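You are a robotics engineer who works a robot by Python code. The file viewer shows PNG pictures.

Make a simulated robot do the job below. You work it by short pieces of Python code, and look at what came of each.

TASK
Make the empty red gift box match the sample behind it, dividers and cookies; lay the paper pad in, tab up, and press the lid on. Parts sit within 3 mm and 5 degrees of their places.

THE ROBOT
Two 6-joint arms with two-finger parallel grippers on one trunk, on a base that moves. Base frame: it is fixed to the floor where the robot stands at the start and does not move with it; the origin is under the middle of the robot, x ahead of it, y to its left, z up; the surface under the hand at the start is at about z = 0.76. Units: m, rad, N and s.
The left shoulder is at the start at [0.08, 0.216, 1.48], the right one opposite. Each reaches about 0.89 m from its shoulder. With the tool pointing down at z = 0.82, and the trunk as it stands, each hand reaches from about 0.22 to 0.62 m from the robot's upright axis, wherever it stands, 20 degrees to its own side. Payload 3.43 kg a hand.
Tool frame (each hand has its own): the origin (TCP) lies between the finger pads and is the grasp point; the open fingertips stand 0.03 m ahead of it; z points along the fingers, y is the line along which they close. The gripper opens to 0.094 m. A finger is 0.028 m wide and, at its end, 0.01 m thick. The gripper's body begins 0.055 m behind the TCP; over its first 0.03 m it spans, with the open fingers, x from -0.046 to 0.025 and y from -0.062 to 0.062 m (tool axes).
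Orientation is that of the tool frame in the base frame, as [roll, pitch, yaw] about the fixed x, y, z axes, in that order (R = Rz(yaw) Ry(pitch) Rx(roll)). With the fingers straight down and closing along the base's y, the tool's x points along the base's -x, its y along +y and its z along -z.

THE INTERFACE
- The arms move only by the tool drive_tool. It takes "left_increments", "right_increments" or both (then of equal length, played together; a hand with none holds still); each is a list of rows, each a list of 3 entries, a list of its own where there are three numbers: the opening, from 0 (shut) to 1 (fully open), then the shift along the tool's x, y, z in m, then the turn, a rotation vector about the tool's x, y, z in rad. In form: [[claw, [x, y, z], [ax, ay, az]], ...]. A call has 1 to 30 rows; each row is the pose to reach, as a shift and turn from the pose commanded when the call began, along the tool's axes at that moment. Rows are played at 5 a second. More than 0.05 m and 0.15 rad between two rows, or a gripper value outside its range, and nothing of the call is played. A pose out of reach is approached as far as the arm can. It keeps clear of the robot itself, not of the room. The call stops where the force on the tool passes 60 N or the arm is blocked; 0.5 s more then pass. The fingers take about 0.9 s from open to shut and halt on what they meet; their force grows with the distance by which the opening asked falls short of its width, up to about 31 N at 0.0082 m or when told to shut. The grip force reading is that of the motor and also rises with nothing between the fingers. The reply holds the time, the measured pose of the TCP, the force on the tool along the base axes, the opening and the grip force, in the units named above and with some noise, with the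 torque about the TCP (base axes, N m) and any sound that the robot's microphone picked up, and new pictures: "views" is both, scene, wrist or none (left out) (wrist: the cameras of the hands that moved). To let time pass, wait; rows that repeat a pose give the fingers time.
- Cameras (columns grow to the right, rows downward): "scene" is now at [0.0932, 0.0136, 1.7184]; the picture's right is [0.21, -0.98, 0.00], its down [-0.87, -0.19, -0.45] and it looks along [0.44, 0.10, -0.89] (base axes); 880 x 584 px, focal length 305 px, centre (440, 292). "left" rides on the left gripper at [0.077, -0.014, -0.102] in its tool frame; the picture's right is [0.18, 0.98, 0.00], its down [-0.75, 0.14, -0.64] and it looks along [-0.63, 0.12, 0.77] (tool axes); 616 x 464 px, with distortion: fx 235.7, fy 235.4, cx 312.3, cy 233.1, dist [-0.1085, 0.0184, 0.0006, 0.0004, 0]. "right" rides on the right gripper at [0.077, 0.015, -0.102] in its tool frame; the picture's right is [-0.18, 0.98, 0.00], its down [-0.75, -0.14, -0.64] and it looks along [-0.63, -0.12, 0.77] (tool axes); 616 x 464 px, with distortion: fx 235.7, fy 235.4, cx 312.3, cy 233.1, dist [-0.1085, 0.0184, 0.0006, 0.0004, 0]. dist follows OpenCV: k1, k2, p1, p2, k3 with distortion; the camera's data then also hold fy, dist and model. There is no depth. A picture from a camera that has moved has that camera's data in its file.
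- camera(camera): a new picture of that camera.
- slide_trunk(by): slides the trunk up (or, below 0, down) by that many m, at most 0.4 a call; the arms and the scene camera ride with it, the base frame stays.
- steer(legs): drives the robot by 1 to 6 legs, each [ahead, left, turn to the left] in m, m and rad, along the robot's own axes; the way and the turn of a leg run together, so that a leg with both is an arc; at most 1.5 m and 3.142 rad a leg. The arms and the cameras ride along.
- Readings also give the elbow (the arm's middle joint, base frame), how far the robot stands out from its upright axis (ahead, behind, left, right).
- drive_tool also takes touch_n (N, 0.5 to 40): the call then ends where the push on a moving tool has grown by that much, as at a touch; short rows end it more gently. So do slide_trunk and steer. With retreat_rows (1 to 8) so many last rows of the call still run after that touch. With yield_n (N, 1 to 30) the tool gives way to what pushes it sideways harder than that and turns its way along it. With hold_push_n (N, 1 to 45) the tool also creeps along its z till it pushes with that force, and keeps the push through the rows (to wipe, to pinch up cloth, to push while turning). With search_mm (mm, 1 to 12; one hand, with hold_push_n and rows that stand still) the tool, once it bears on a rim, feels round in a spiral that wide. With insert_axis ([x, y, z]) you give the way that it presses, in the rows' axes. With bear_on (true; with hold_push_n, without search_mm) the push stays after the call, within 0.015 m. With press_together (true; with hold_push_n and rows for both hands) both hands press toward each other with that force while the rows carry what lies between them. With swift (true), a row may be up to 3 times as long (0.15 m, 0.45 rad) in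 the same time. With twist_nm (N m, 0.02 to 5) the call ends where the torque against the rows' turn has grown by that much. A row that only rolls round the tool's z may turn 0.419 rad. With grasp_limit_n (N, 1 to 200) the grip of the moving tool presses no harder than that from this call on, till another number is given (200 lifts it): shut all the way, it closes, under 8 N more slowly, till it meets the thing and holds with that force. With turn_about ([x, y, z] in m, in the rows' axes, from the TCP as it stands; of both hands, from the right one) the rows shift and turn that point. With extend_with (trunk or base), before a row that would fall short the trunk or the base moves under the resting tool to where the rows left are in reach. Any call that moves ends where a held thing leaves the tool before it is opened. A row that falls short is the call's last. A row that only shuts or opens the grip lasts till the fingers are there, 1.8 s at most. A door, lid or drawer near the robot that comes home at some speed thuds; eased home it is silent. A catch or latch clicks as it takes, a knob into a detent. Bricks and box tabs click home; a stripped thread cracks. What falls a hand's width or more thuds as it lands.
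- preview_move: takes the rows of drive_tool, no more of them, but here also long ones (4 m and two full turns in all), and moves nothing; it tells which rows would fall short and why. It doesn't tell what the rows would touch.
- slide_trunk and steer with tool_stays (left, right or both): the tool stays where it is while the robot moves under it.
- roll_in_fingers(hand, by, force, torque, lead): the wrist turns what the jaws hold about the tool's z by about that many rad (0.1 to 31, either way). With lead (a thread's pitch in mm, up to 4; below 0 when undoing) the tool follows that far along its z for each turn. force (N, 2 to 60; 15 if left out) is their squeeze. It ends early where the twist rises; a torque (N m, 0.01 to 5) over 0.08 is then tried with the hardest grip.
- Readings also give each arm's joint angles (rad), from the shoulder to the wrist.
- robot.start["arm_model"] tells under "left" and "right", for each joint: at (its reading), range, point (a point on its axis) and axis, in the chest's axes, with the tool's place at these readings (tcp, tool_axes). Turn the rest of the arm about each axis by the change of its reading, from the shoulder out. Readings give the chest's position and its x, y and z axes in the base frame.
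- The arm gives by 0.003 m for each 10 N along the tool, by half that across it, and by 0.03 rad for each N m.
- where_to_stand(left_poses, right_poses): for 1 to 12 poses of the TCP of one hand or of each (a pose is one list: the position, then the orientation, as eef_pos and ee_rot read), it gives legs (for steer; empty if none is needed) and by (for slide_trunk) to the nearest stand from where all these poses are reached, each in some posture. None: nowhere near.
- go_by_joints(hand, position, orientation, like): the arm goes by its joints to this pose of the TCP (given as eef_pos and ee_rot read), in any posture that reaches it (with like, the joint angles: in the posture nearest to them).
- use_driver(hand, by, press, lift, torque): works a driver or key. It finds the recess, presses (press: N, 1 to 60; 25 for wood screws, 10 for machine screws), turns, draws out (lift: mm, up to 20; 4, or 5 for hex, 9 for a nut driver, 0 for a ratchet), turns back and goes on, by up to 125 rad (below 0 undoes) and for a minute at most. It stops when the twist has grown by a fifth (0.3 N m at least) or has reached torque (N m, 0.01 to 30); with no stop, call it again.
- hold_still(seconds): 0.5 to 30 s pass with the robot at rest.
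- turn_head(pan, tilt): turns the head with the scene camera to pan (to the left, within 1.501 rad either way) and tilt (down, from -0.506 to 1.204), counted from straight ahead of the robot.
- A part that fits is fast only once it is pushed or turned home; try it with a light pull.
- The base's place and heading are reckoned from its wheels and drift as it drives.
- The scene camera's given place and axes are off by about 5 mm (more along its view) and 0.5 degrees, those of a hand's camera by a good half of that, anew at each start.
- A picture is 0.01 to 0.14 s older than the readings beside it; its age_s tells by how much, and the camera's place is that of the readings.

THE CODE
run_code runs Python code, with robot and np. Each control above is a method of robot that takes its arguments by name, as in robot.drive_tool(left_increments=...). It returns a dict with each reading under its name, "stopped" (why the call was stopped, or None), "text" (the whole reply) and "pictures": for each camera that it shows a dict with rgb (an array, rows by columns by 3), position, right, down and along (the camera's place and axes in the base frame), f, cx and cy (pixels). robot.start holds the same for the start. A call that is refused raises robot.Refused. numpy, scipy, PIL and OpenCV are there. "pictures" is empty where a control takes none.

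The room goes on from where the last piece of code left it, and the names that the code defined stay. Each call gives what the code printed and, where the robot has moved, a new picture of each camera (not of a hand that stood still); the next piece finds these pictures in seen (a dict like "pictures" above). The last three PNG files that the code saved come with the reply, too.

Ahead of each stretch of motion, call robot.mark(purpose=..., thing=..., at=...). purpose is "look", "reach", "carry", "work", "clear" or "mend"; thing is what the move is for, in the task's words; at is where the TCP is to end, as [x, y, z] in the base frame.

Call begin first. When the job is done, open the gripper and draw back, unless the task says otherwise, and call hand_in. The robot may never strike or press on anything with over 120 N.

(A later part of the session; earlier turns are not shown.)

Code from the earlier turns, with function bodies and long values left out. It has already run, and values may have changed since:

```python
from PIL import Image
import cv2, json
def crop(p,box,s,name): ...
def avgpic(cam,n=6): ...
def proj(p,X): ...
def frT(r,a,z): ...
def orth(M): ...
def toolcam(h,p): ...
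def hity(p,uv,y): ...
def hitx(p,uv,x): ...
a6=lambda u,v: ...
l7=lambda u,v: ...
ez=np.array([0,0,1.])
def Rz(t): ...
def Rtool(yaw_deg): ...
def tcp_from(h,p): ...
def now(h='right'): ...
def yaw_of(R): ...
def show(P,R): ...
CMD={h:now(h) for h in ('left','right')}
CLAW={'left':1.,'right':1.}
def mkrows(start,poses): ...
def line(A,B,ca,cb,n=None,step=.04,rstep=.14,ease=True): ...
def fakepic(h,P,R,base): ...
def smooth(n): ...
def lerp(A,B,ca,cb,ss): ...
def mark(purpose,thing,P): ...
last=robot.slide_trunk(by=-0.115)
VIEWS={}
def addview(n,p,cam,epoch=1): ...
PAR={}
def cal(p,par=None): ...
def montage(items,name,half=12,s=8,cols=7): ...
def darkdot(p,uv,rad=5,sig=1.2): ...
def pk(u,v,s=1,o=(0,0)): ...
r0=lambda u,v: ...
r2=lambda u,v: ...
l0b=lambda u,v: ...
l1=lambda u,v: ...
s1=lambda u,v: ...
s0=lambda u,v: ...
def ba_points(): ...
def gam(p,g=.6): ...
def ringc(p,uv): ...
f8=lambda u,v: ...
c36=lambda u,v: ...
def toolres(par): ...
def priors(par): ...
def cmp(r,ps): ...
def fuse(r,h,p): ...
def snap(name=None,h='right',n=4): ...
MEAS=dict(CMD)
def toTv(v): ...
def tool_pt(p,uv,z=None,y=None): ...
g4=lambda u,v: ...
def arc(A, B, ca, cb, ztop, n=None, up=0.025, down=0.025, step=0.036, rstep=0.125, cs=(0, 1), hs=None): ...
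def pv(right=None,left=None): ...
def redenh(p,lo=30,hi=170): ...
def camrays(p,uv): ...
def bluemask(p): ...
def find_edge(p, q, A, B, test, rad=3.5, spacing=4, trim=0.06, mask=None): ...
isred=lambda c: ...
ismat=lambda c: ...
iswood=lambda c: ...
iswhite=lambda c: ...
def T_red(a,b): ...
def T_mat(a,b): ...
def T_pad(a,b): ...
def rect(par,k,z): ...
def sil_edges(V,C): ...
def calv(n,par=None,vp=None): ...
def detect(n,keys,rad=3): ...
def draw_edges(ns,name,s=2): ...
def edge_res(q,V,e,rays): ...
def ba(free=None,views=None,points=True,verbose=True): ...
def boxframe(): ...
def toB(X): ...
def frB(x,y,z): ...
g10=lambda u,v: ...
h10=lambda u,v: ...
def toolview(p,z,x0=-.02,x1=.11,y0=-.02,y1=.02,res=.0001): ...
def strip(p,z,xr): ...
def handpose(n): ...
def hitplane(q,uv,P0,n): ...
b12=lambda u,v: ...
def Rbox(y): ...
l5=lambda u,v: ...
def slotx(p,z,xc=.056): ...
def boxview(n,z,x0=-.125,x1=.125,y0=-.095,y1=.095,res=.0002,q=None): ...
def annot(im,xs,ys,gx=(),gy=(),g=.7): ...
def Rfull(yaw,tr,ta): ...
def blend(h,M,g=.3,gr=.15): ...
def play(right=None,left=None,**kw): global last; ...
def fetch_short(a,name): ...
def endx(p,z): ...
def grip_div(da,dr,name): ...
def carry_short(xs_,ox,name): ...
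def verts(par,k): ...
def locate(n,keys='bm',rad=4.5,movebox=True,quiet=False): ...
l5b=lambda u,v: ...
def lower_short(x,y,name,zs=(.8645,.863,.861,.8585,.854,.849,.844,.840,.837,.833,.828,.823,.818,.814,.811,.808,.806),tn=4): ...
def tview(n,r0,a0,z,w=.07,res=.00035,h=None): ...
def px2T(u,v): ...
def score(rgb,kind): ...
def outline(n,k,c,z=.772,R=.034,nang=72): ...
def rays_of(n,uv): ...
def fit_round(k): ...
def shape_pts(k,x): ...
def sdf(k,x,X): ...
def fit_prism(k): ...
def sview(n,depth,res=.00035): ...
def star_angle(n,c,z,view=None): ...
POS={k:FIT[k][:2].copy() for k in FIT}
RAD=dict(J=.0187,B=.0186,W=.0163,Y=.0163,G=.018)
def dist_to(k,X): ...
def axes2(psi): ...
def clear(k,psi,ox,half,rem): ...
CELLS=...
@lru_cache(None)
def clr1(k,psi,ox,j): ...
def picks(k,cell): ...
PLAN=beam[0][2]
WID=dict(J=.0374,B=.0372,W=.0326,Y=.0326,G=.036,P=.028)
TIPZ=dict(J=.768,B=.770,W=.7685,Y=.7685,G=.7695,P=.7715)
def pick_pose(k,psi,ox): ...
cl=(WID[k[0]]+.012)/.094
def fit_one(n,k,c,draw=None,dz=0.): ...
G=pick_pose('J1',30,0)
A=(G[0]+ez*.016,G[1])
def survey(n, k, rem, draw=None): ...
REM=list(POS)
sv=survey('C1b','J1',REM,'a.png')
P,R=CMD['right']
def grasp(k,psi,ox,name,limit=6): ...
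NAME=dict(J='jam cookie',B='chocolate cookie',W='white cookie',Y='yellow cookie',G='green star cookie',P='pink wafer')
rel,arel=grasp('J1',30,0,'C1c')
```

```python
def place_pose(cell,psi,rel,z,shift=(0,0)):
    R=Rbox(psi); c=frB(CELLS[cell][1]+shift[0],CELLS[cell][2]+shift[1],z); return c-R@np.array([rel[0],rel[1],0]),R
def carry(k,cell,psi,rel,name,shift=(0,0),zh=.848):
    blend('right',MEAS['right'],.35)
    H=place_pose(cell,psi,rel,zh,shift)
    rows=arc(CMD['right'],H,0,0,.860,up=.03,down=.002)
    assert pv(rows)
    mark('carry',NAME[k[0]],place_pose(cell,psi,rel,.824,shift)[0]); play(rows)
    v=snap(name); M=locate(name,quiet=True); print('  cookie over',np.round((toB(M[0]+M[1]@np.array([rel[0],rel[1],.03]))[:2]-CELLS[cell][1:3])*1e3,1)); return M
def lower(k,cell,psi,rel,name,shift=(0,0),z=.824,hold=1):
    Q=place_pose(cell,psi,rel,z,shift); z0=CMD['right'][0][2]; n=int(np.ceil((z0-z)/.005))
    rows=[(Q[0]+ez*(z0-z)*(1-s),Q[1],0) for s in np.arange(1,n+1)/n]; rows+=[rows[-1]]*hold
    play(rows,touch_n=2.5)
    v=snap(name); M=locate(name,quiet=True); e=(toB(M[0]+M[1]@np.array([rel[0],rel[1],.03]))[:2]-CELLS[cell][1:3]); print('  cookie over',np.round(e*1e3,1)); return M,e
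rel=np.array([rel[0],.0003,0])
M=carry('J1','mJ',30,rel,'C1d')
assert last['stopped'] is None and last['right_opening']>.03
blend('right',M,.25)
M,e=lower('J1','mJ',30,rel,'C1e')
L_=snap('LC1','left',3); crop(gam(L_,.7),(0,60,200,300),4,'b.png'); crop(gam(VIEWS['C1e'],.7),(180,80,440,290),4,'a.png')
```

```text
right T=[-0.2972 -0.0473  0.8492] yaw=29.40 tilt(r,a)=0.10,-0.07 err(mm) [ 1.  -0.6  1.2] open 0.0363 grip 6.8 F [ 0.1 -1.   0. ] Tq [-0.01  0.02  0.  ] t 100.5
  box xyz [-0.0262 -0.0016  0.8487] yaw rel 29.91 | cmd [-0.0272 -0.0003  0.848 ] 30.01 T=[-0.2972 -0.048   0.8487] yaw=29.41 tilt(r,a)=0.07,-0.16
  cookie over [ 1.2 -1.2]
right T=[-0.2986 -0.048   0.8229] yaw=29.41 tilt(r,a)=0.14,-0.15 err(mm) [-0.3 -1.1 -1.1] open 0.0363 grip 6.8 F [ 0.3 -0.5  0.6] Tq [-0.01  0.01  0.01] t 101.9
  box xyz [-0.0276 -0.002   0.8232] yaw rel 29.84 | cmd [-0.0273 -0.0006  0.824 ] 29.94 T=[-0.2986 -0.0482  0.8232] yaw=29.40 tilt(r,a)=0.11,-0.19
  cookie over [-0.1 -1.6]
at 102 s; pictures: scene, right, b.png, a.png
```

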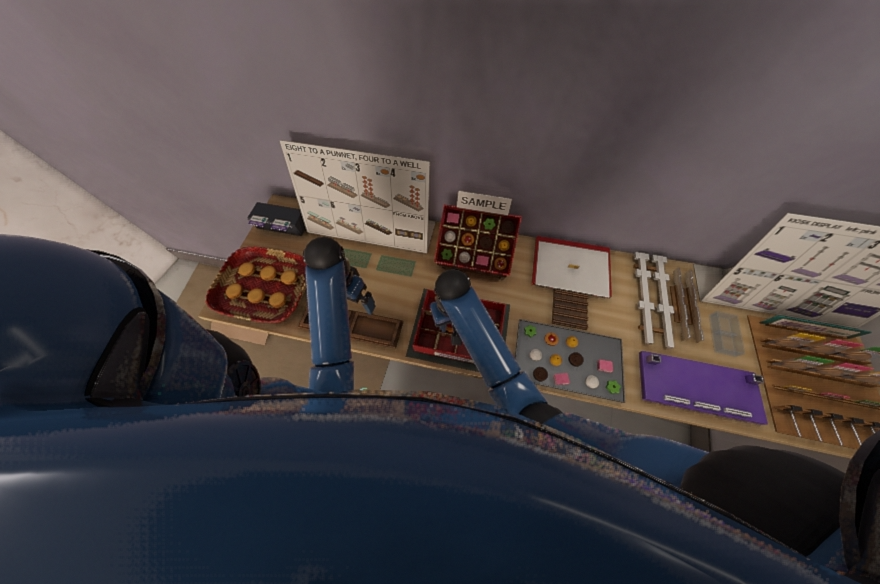

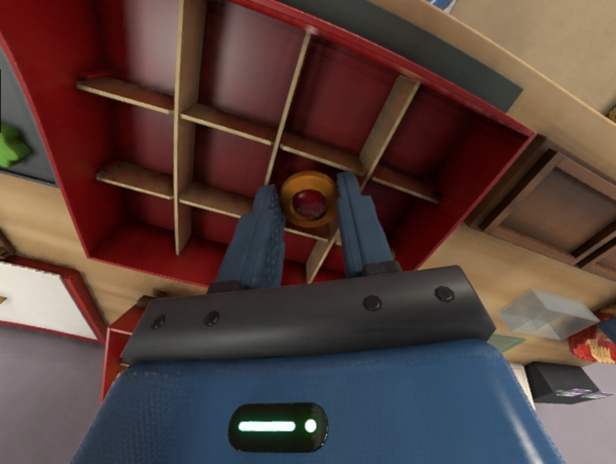

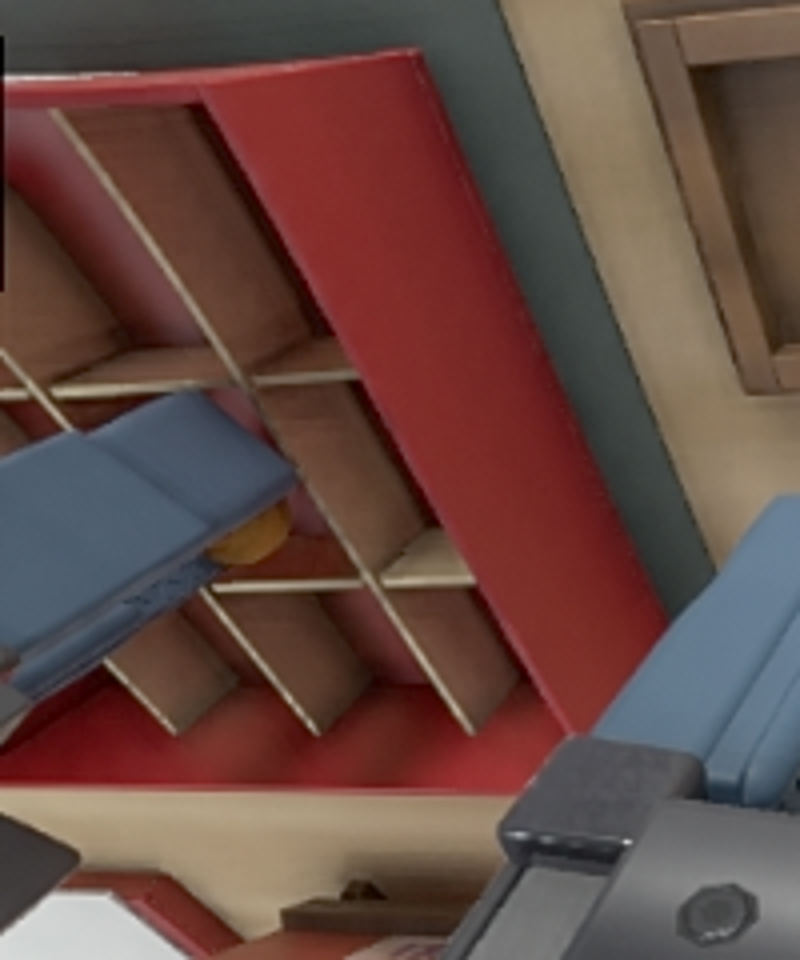

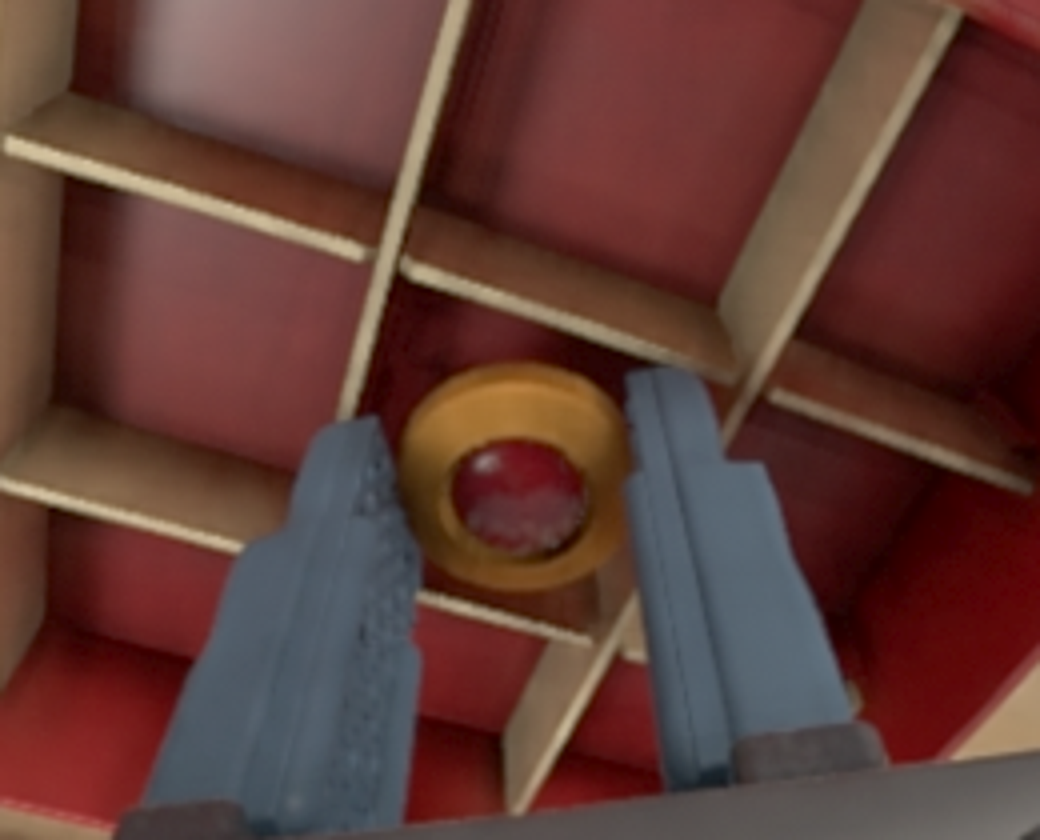

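```python
P,R=CMD['right']; o,u,w=boxframe(); P2=P+w*.001
op=(last['right_opening']+.005)/.094
mark('clear','jam cookie',P2+ez*.03)
play([(P2,R,0),(P2,R,0),(P2,R,op)])
print([l for l in last['text'].split('\n') if 'sound' in l or 'hear' in l])
v=snap('C1f'); M=locate('C1f',quiet=True)
ZF=.7662-.7632
def cellview(n,cell,z,w=.07,res=.0001):
    _,x,y,_=CELLS[cell]; im,xs,ys=boxview(n,z,x-w/2,x+w/2,y-w/2,y+w/2,res); im=annot(im,xs,ys,(x,),(y,))
    k=CELLS[cell][0]
    if k!='P': cv2.circle(im,(len(xs)//2,len(ys)//2),int(RAD[k]/res),(0,255,255),1)
    return im
Image.fromarray(np.hstack([cellview('C1f','mJ',.7735+ZF),cellview('C1f','mJ',.7918)])).save('a.png')
```

```text
right T=[-0.2985 -0.0463  0.8235] yaw=29.45 tilt(r,a)=0.13,-0.11 err(mm) [-0.1 -0.4 -0.5] open 0.0415 grip 0.1 F [-0.6 -0.2  0.1] Tq [ 0.01  0.01 -0.04] t 103.0
{'right_mean force': [0.07, 0.07, 0.0]}
[]
  box xyz [-0.0279 -0.0006  0.8238] yaw rel 29.83 | cmd [-0.0276  0.0004  0.824 ] 29.90 T=[-0.2987 -0.0468  0.8238] yaw=29.43 tilt(r,a)=0.09,-0.17
at 103 s; pictures: scene, right, a.png
```

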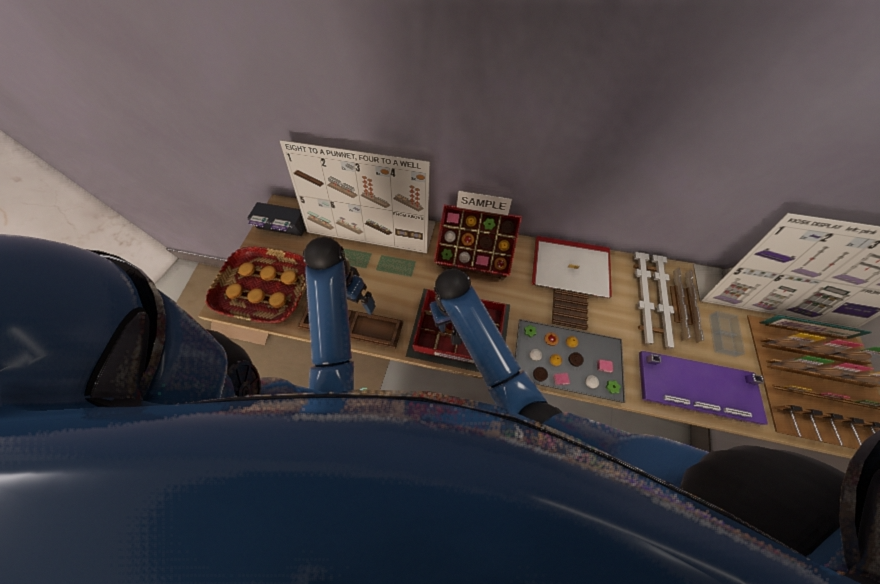

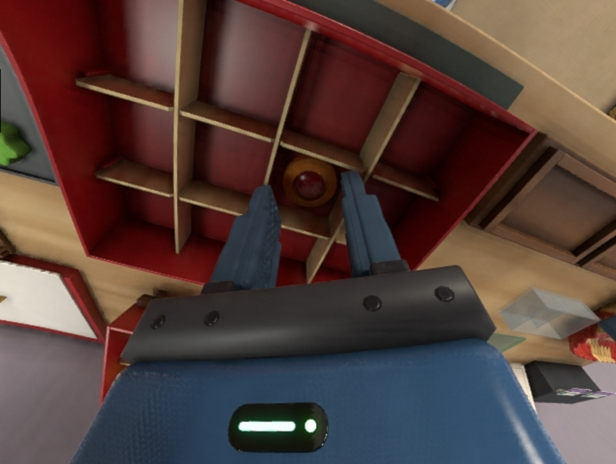

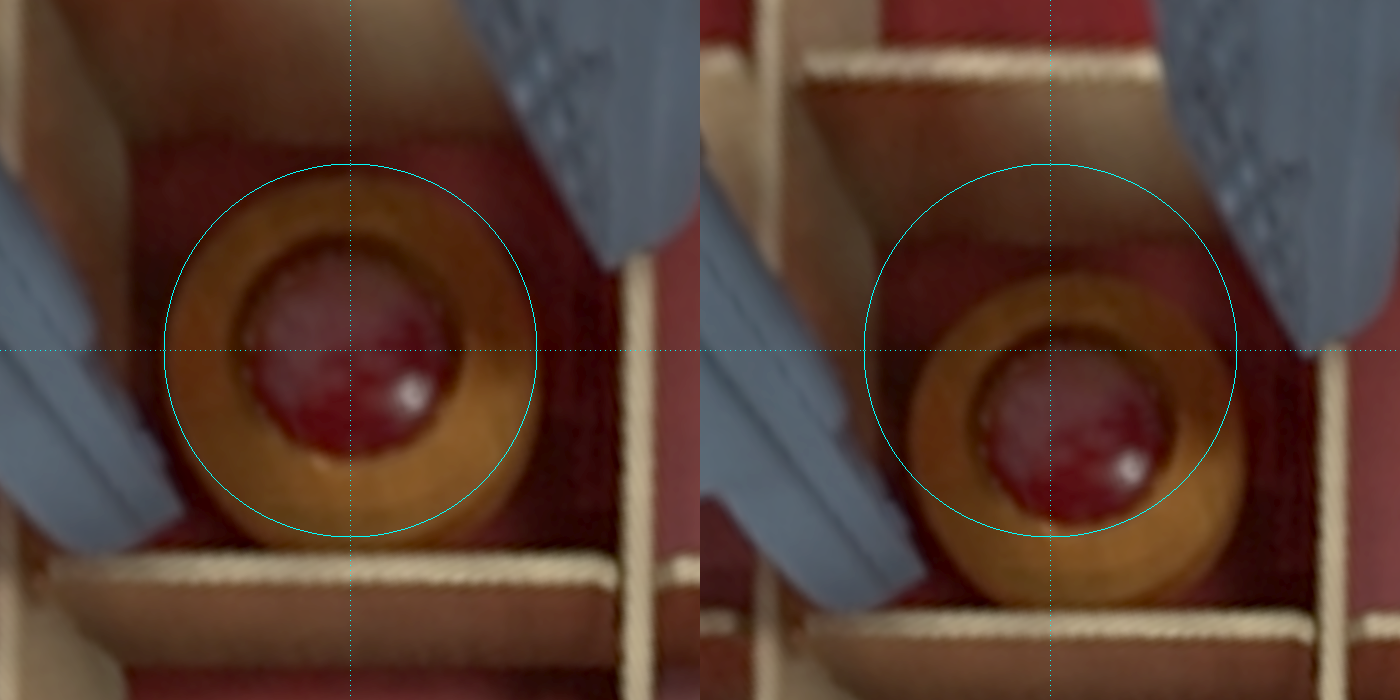

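```python
REM.remove('J1'); blend('right',M,.5)
def reach(k,psi,ox,name,release=None,trim=None):
    G=pick_pose(k,psi,ox); A=(G[0]+ez*(.822-G[0][2]),G[1]); cl=(WID[k[0]]+.012)/.094
    P,R=CMD['right']; rows=[]; c0=CLAW['right']
    if release is not None:
        if trim is not None: P=P+trim; rows+=[(P,R,0),(P,R,0)]
        c0=(last['right_opening']+release)/.094; rows+=[(P,R,c0)]
    rows+=arc((P,R),A,c0,cl,.856,up=.852-P[2] if P[2]<.85 else 0,down=.008,cs=(.3,.7))
    assert pv(rows)
    mark('reach',NAME[k[0]],G[0]); play(rows)
    snap(name); sv=survey(name,k,REM,'a.png')
    ok=sv is not None and last['stopped'] is None and np.linalg.norm(sv[0]-POS[k])<.0025 and sv[3]>30 and sv[4]<.6
    print('ok' if ok else 'CHECK'); return sv,ok
k,cell,p0,pp,ox,_=PLAN[1]
sv,ok=reach(k,p0,ox,'C2a')
if ok:
    POS[k]=(POS[k]+sv[0])/2; rel,arel=grasp(k,p0,ox,'C2c')
```

```text
right T=[-0.0533 -0.0778  0.8212] yaw=45.21 tilt(r,a)=0.00,0.05 err(mm) [-1.5 -0.2 -0.8] open 0.0484 grip 0.0 F [ 0.5 -0.1 -0.5] Tq [-0.01  0.02  0.  ] t 106.2
W2 view off [-0.3  0.2] n 4 | found - known [-0.   0.2] ang 0.0 pts 72 mad 0.25 | in tool x,y [ 0.4 -1.3]
ok
right T=[-0.0538 -0.0775  0.7992] yaw=45.11 tilt(r,a)=0.03,-0.08 err(mm) [-2.1 -0.   0.7] open 0.0313 grip 5.9 F [-0.2 -0.1  0. ] Tq [-0.01 -0.    0.  ] t 109.0
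in hand x,y [0.5 0.5] ang 0.0 (rel. to closing axis -45.1) pts 54 mad 0.36
at 109 s; pictures: scene, right, a.png
```

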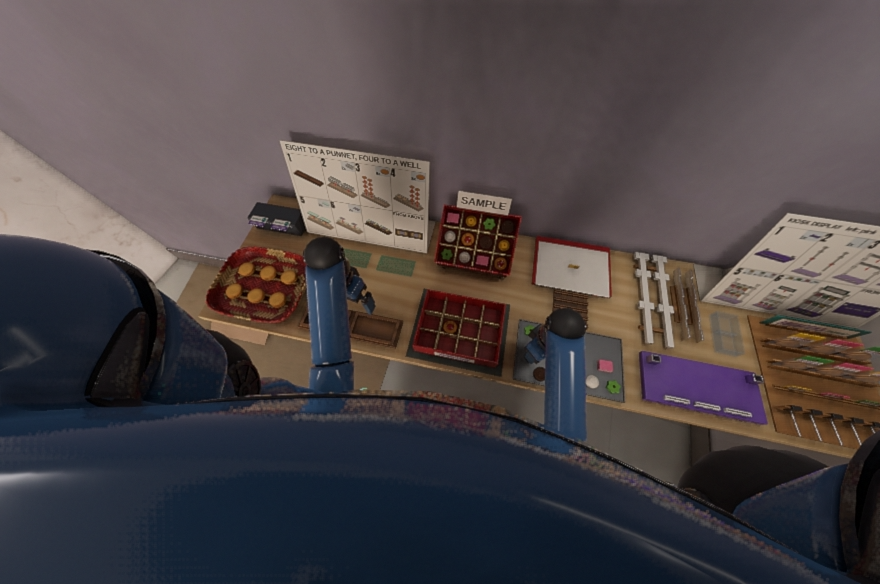

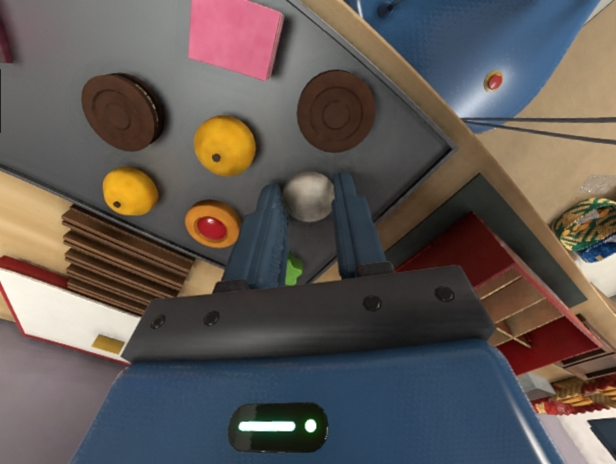

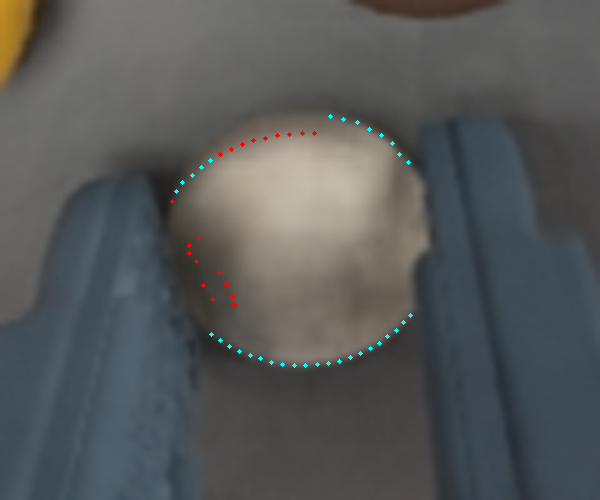

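```python
def deliver(k,cell,psi,rel,nm,shift=(0,0),z=.824):
    rel=np.array([rel[0],.0003,0])
    M=carry(k,cell,psi,rel,nm+'d',shift)
    if last['stopped'] is not None or abs(last['right_opening']-WID[k[0]])>.0065: print('CHECK grip'); return None
    blend('right',M,.35)
    M,e=lower(k,cell,psi,rel,nm+'e',shift,z)
    crop(gam(VIEWS[nm+'e'],.7),(180,80,440,290),3,'a.png')
    o,u,w=boxframe(); e=e-np.array(shift); blend('right',M,.4)
    trim=-(e[0]*u+e[1]*w)*.6 if np.linalg.norm(e)>.0013 else None
    REM.remove(k); return M,trim
M,trim=deliver(k,cell,pp,rel,'C2'); print(trim)
```

```text
right T=[-0.3549 -0.0453  0.8489] yaw=79.59 tilt(r,a)=-0.12,0.15 err(mm) [0.4 0.1 0.9] open 0.0313 grip 5.4 F [ 0.6 -0.4  1.3] Tq [-0.01  0.03 -0.03] t 112.0
  box xyz [-0.0848  0.0001  0.8486] yaw rel 80.06 | cmd [-0.0849  0.0001  0.848 ] 80.07 T=[-0.3551 -0.0454  0.8486] yaw=79.60 tilt(r,a)=-0.12,0.15
  cookie over [-0.3 -0.2]
right T=[-0.3536 -0.0441  0.8244] yaw=79.62 tilt(r,a)=-0.13,0.15 err(mm) [1.2 1.1 0.4] open 0.0313 grip 5.7 F [-0.7 -0.4 -0.5] Tq [ 0.01 -0.01  0.02] t 113.3
  box xyz [-0.0833  0.0012  0.8242] yaw rel 80.06 | cmd [-0.0845  0.0002  0.824 ] 79.98 T=[-0.3536 -0.0442  0.8242] yaw=79.62 tilt(r,a)=-0.11,0.15
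  cookie over [1.1 0.8]
[-0.0002  0.0008 -0.    ]
at 113 s; pictures: scene, right, a.png
```

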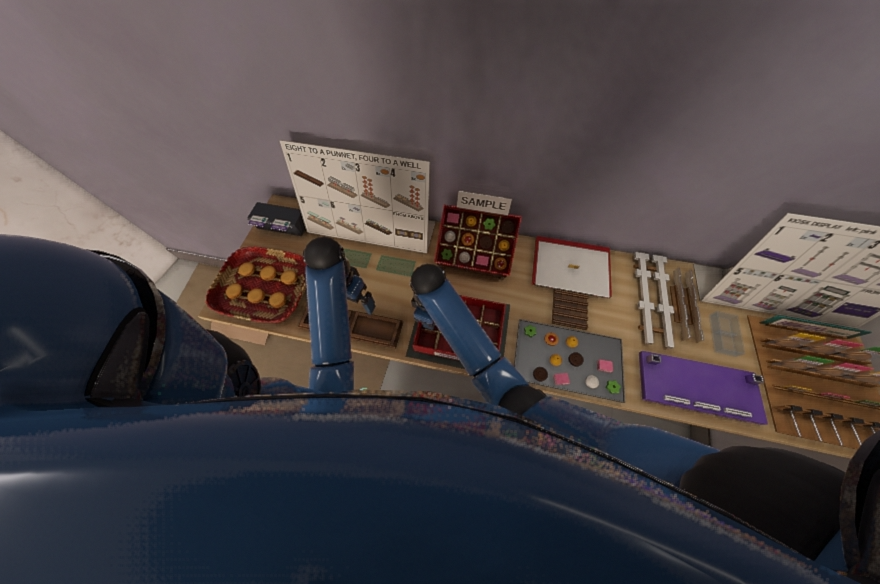

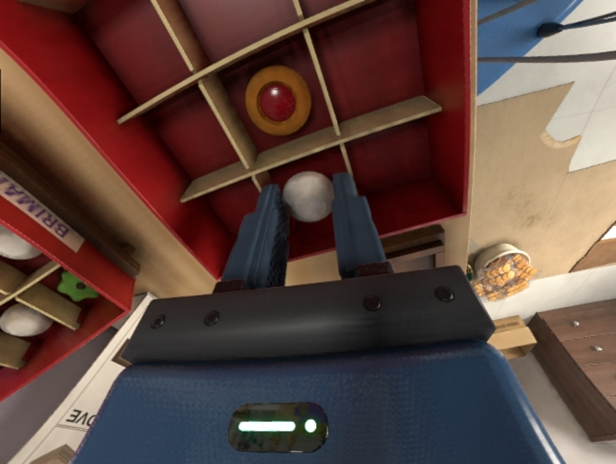

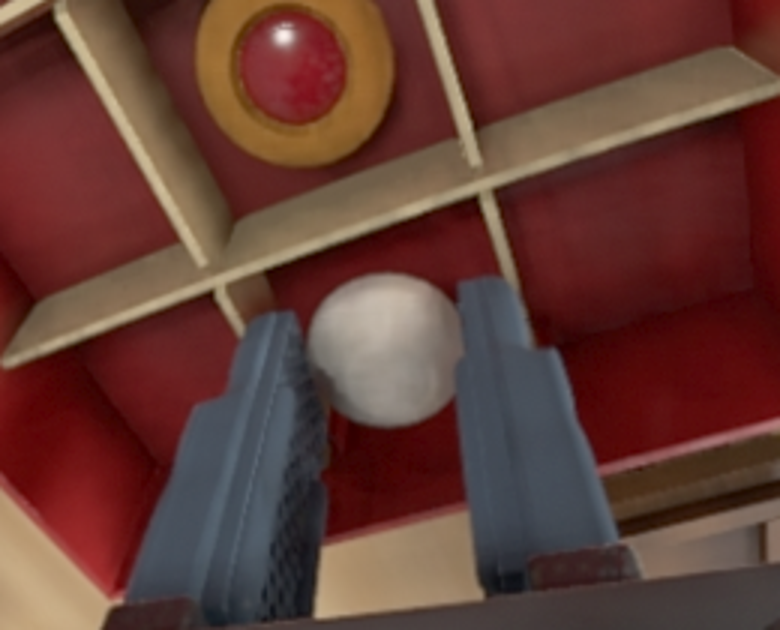

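```python
k,cell,p0,pp,ox,_=PLAN[2]; ox=.0085
sv,ok=reach(k,p0,ox,'C3a',release=.005)
if ok:
    POS[k]=(POS[k]+sv[0])/2; rel,arel=grasp(k,p0,ox,'C3c')
Sn=addview('SC3',avgpic('scene',4),'scene'); crop(gam(Sn,.7),(405,280,525,375),8,'b.png')
```

```text
right T=[-0.019  -0.0181  0.8202] yaw=59.94 tilt(r,a)=0.04,-0.03 err(mm) [-0.9 -0.3 -1.8] open 0.0496 grip 0.1 F [ 0.3 -1.2  0.2] Tq [ 0.01 -0.01 -0.05] t 117.0
J2 view off [ 0.4 -0.1] n 4 | found - known [-0.2  0.3] ang 0.0 pts 72 mad 0.28 | in tool x,y [ 9.2 -1. ]
ok
right T=[-0.0196 -0.0172  0.7975] yaw=59.96 tilt(r,a)=0.14,0.14 err(mm) [-1.5  0.5 -0.5] open 0.0496 grip 0.0 F [ 0.8 -0.7  0.9] Tq [ 0.05 -0.04 -0.01] t 118.8
STOPPED: stopped in row 2 (right hand): the force on the tool changed by as much as was asked; the commanded pose now l
in hand x,y [10.5 -0.5] ang 0.0 (rel. to closing axis -60.0) pts 72 mad 0.32
at 119 s; pictures: scene, right, a.png, b.png
```

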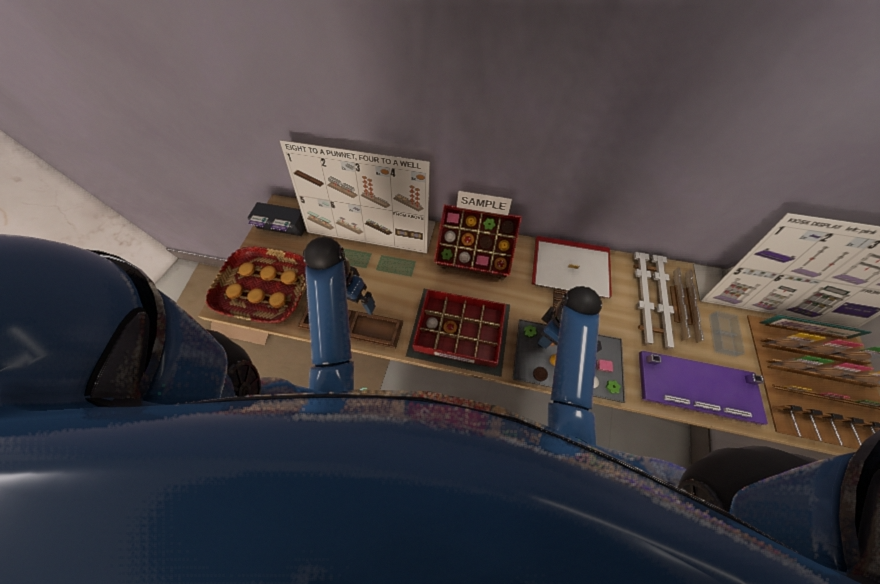

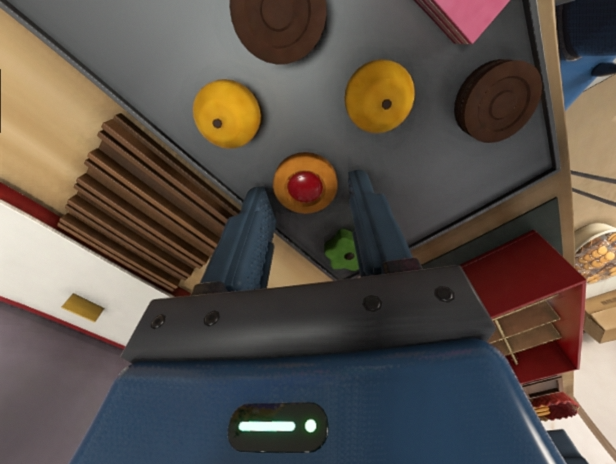

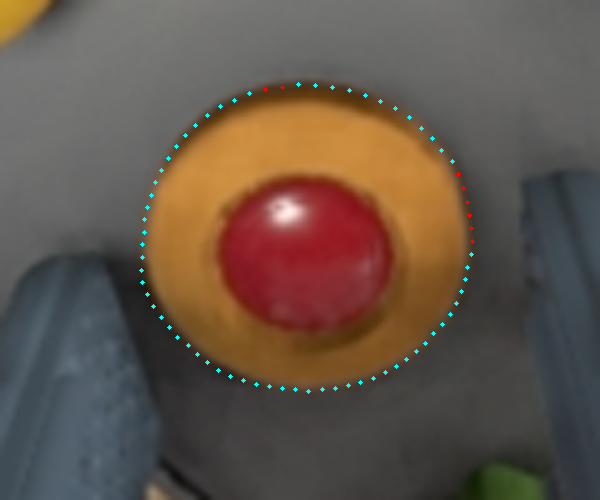

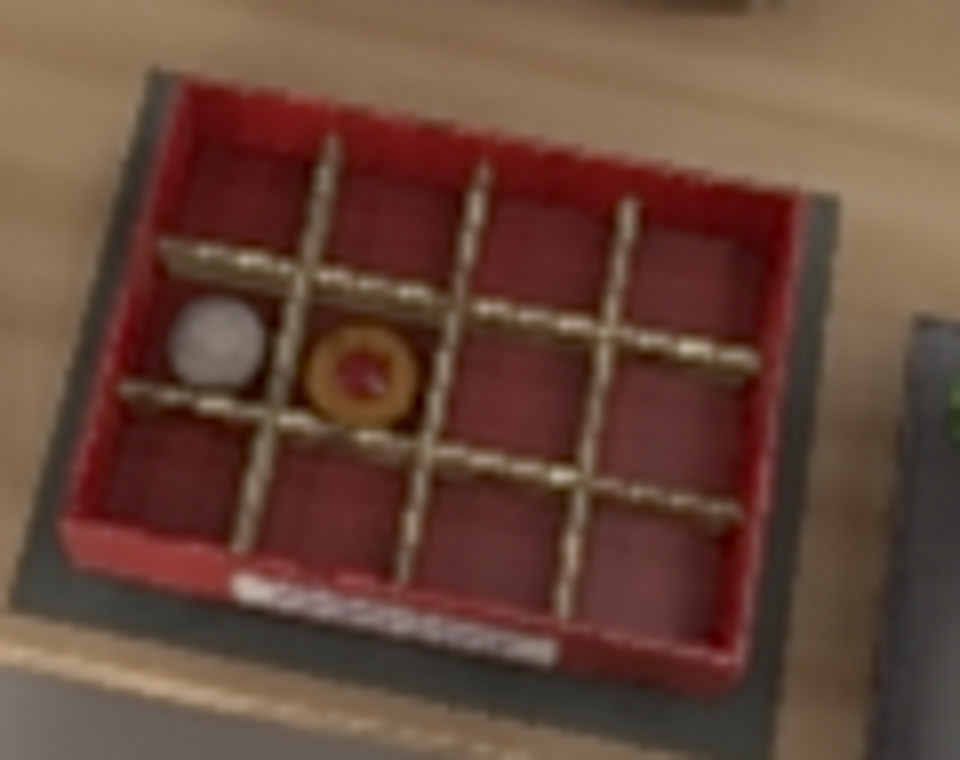

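```python
def inhand(k,name):
    v=snap(name); f=fit_one(name,k,POS[k],'a.png')
    rel=v['R'].T@(frT(*f[0],.772)-v['P']); print('in hand x,y',np.round(rel[:2]*1e3,1),'ang %.1f (rel. to closing axis %.1f)'%(f[1],f[1]-yaw_of(v['R'])),'pts',f[2],'mad %.2f'%f[3])
    return rel,f[1]-yaw_of(v['R'])
P,R=CMD['right']; P2=P+R[:,0]*.0012+ez*.0008
play([(P2,R,CLAW['right']),(P2,R,0)],grasp_limit_n=6)
rel,arel=inhand(k,'C3c')
```

```text
right T=[-0.0184 -0.0167  0.7978] yaw=59.98 tilt(r,a)=0.15,0.12 err(mm) [-1.3  1.6 -1. ] open 0.0362 grip 4.9 F [ 0.  -0.3 -0.5] Tq [-0.04 -0.05  0.01] t 120.0
in hand x,y [9.5 0.2] ang 0.0 (rel. to closing axis -60.0) pts 61 mad 0.30
at 120 s; pictures: scene, right, a.png
```

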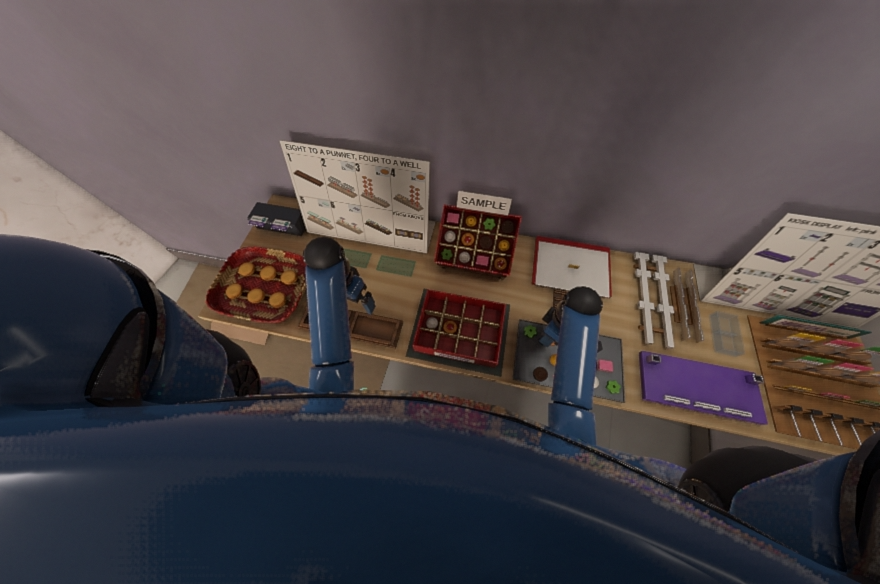

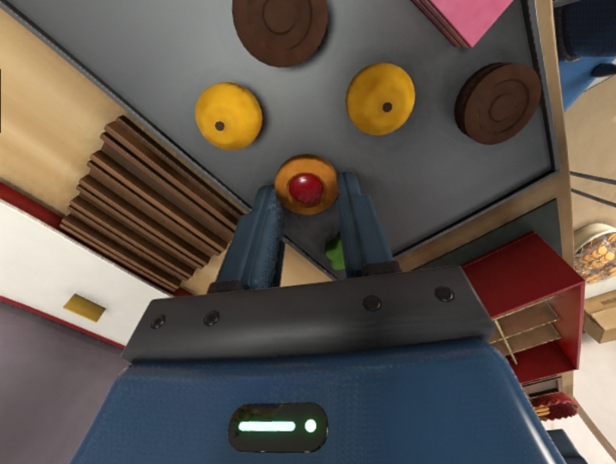

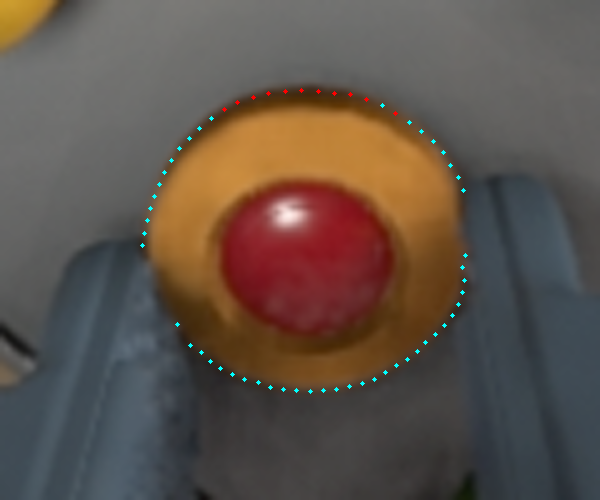

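```python
M,trim=deliver(k,cell,pp,rel,'C3',shift=(-.0003,.0003)); print(trim)
def allcells(n,zs=None,name='b.png'):
    im,xs,ys=boxview(n,zs or .778,res=.0002); Image.fromarray(annot(im,xs,ys,(-.084,-.028,.028,.084),(-.056,0,.056))).save(name)
allcells('C3d',.7765)
```

```text
right T=[-0.1928 -0.095   0.8472] yaw=44.53 tilt(r,a)=0.05,0.10 err(mm) [ 0.6  0.3 -0.8] open 0.0363 grip 4.8 F [-0.3  0.3  0.2] Tq [-0.01 -0.03 -0.01] t 122.2
  box xyz [ 0.0782 -0.0478  0.8476] yaw rel 45.01 | cmd [ 0.078  -0.0483  0.848 ] 45.02 T=[-0.1932 -0.0949  0.8476] yaw=44.55 tilt(r,a)=0.03,0.10
  cookie over [0.7 1.3]
right T=[-0.1935 -0.0965  0.8235] yaw=44.64 tilt(r,a)=-0.07,0.06 err(mm) [ 0.7 -0.6 -0.5] open 0.0363 grip 4.6 F [-0.5 -0.1 -0.4] Tq [-0.01  0.02  0.01] t 123.6
  box xyz [ 0.0777 -0.0494  0.8239] yaw rel 45.04 | cmd [ 0.0771 -0.0488  0.824 ] 44.94 T=[-0.1936 -0.0964  0.8239] yaw=44.64 tilt(r,a)=-0.09,0.07
  cookie over [ 0.2 -0.2]
None
at 124 s; pictures: scene, right, a.png, b.png
```

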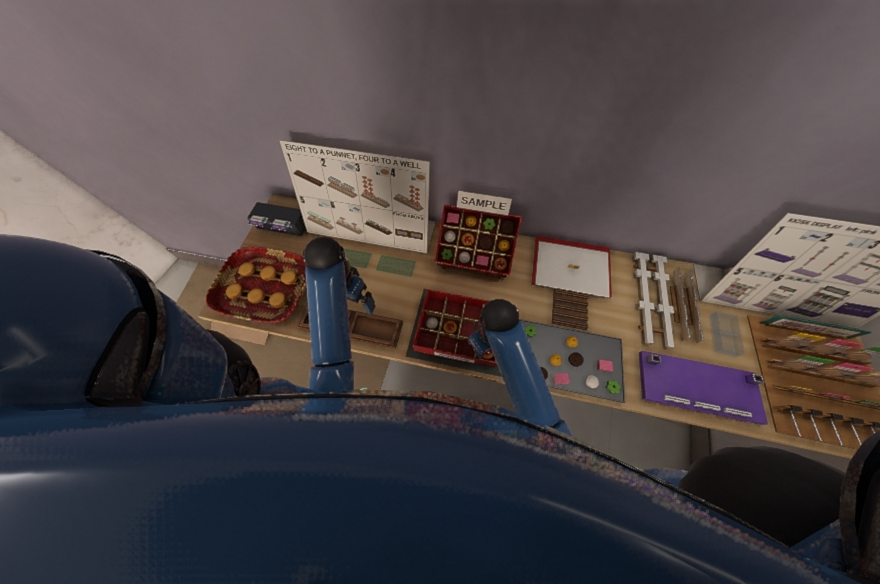

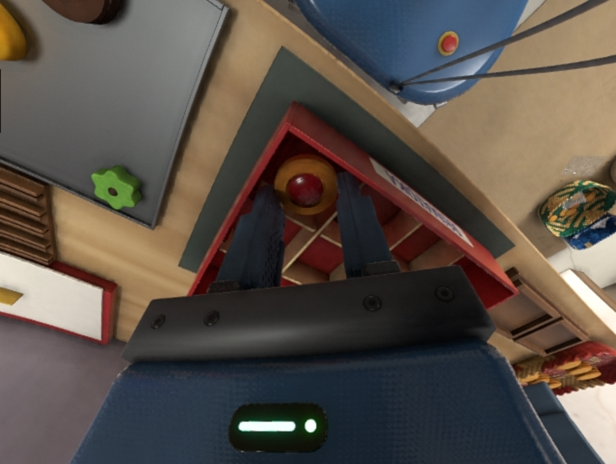

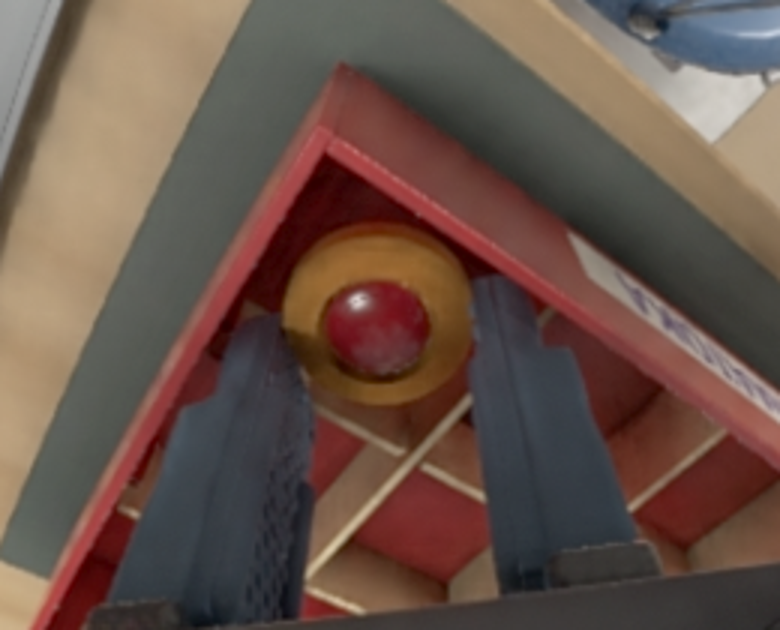

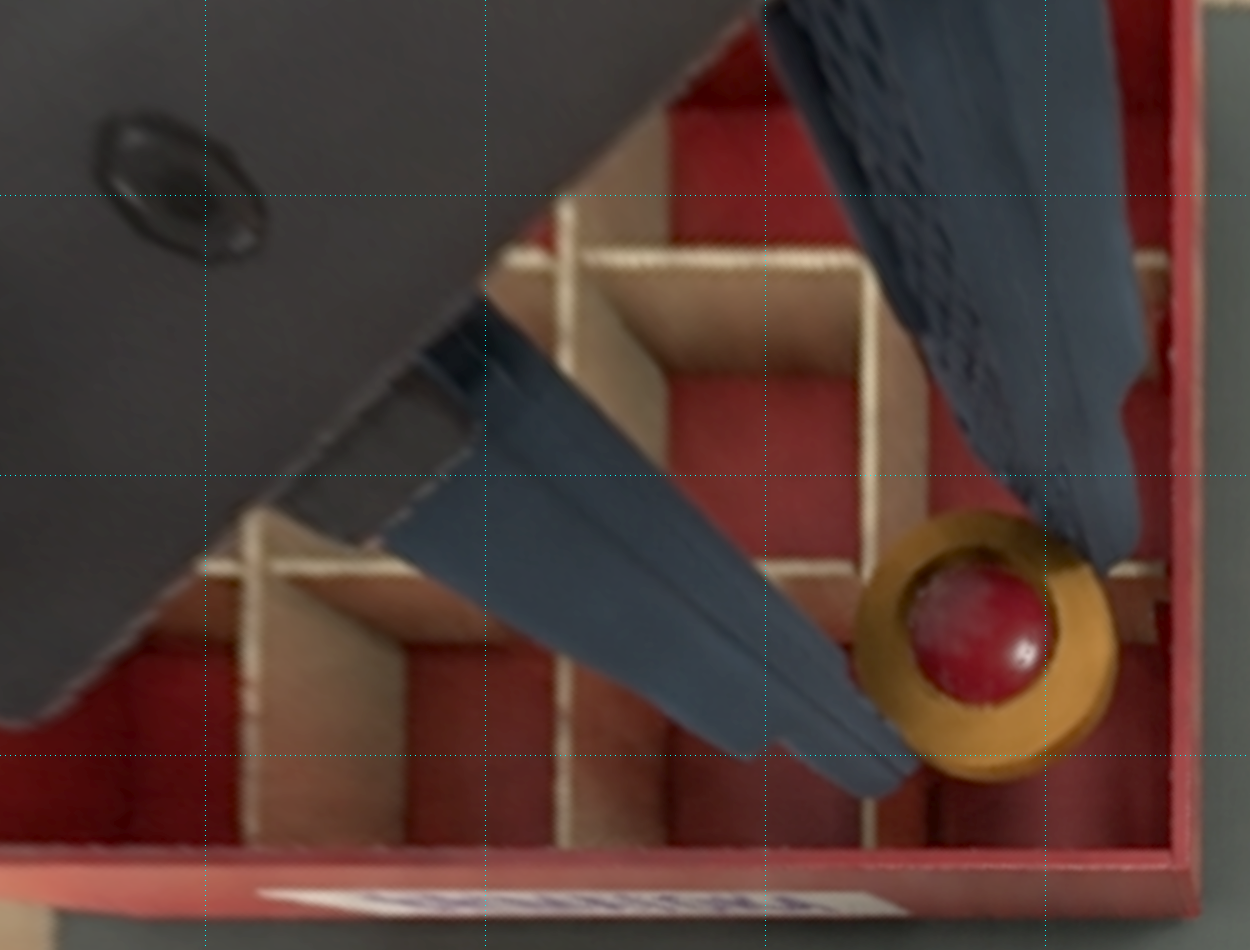

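```python
k,cell,p0,pp,ox,_=PLAN[3]; TIPZ['G']=.7703; WID['G']=.032
sv,ok=reach(k,p0,ox,'C4a',release=.0038)
if ok:
    POS[k]=(POS[k]+sv[0])/2; rel,arel=grasp(k,p0,ox,'C4c')
Sn=addview('SC4',avgpic('scene',4),'scene'); crop(gam(Sn,.7),(405,280,525,375),8,'b.png')
```

```text
right T=[ 0.1558 -0.1264  0.8224] yaw=45.00 tilt(r,a)=-0.12,0.05 err(mm) [ 0.1 -1.9  0.4] open 0.0432 grip 0.1 F [ 0.6 -0.1 -0.6] Tq [ 0.01 -0.01 -0.01] t 127.4
few points 10
G1 view off [0. 0.] n 0 | found - known [-0.5 -1. ] ang 14.1 pts 72 mad 0.34 | in tool x,y [-3.9 -0.3]
ok
right T=[ 0.155  -0.1255  0.8008] yaw=44.94 tilt(r,a)=-0.02,0.02 err(mm) [-0.4 -0.5  0.5] open 0.032 grip 6.0 F [-0.2  0.   0.2] Tq [ 0.04  0.05 -0.03] t 130.6
in hand x,y [-2.4  0.3] ang 14.8 (rel. to closing axis -30.1) pts 41 mad 0.39
at 131 s; pictures: scene, right, a.png, b.png
```

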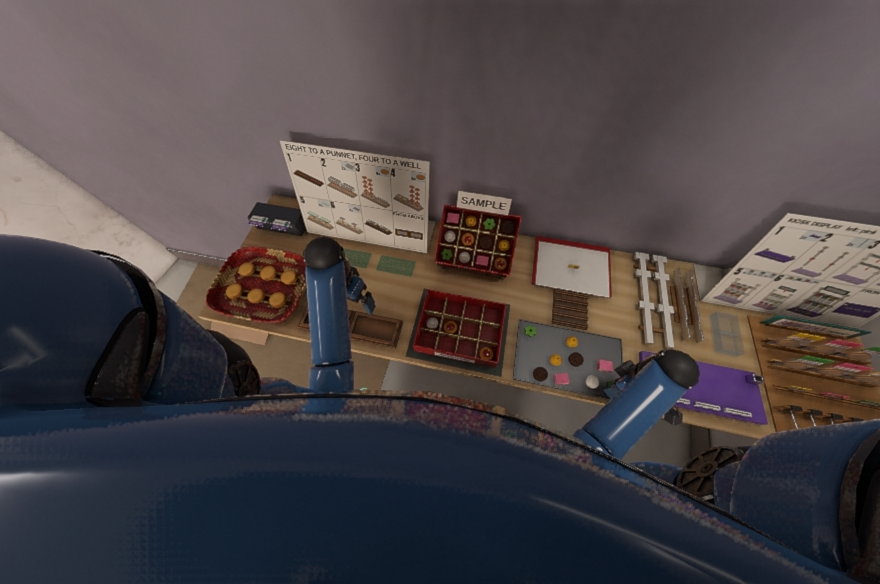

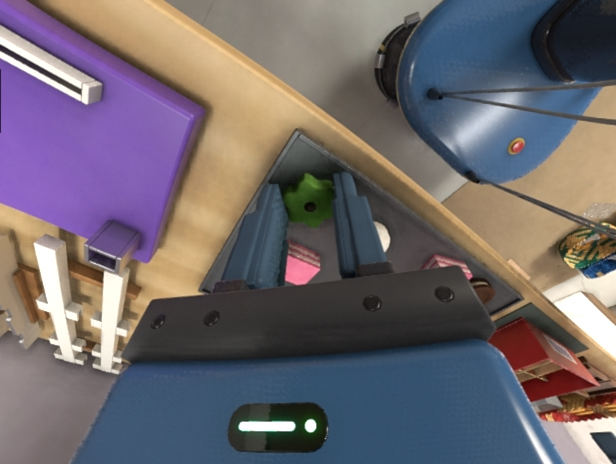

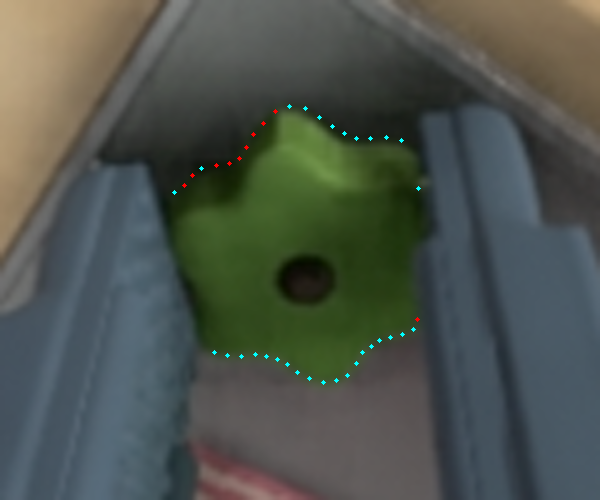

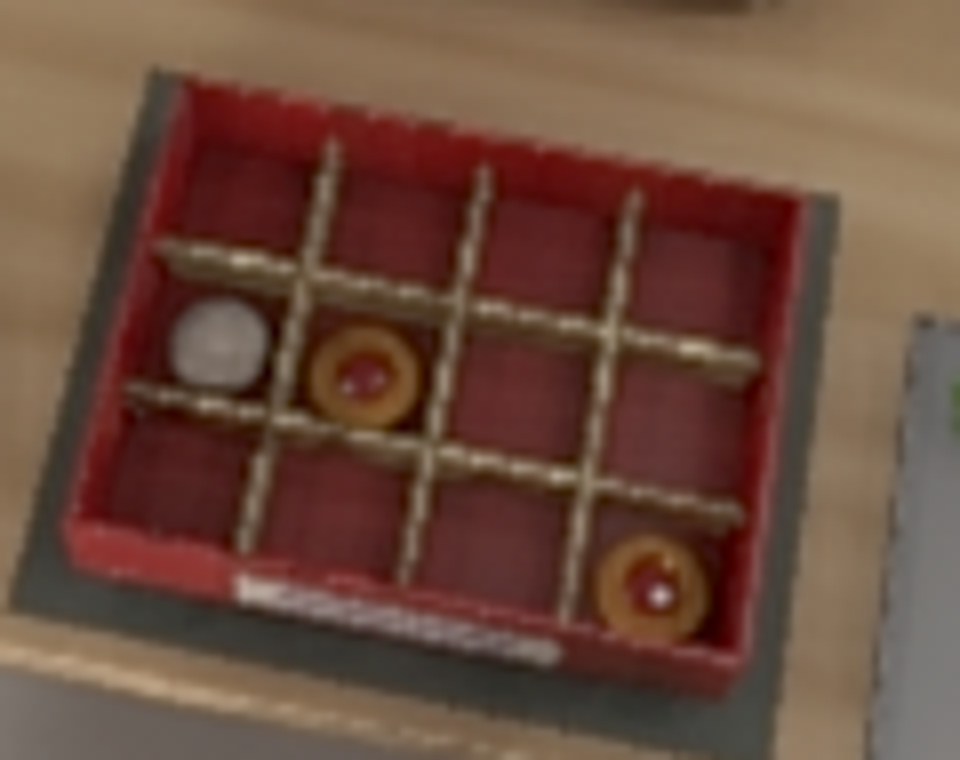

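```python
M,trim=deliver(k,cell,-arel,rel,'C4',shift=(0,-.0003)); print(trim,PAR['br'],PAR['ba'],PAR['bt'])
allcells('C4d',.7765)
```

```text
right T=[-0.243   0.0073  0.8475] yaw=29.56 tilt(r,a)=-0.30,-0.13 err(mm) [-1.9  0.2 -0.5] open 0.0323 grip 6.4 F [-0.3 -0.8 -0.6] Tq [-0.05  0.   -0.01] t 134.5
  box xyz [0.0266 0.0539 0.847 ] yaw rel 29.89 | cmd [0.0289 0.0537 0.848 ] 30.05 T=[-0.2434  0.0073  0.847 ] yaw=29.56 tilt(r,a)=-0.32,-0.11
  cookie over [-3.  -0.2]
right T=[-0.2395  0.0083  0.8245] yaw=29.60 tilt(r,a)=-0.18,-0.15 err(mm) [1.1 1.2 0.5] open 0.0323 grip 6.0 F [-0.9  0.5 -0.4] Tq [ 0.01 -0.02  0.04] t 135.9
  box xyz [0.03   0.0541 0.824 ] yaw rel 29.89 | cmd [0.0291 0.0532 0.824 ] 30.08 T=[-0.2397  0.008   0.824 ] yaw=29.59 tilt(r,a)=-0.19,-0.14
  cookie over [0.4 0. ]
None -0.2699476637418437 -0.04593521577319097 -0.005102529133073173
at 136 s; pictures: scene, right, a.png, b.png
```

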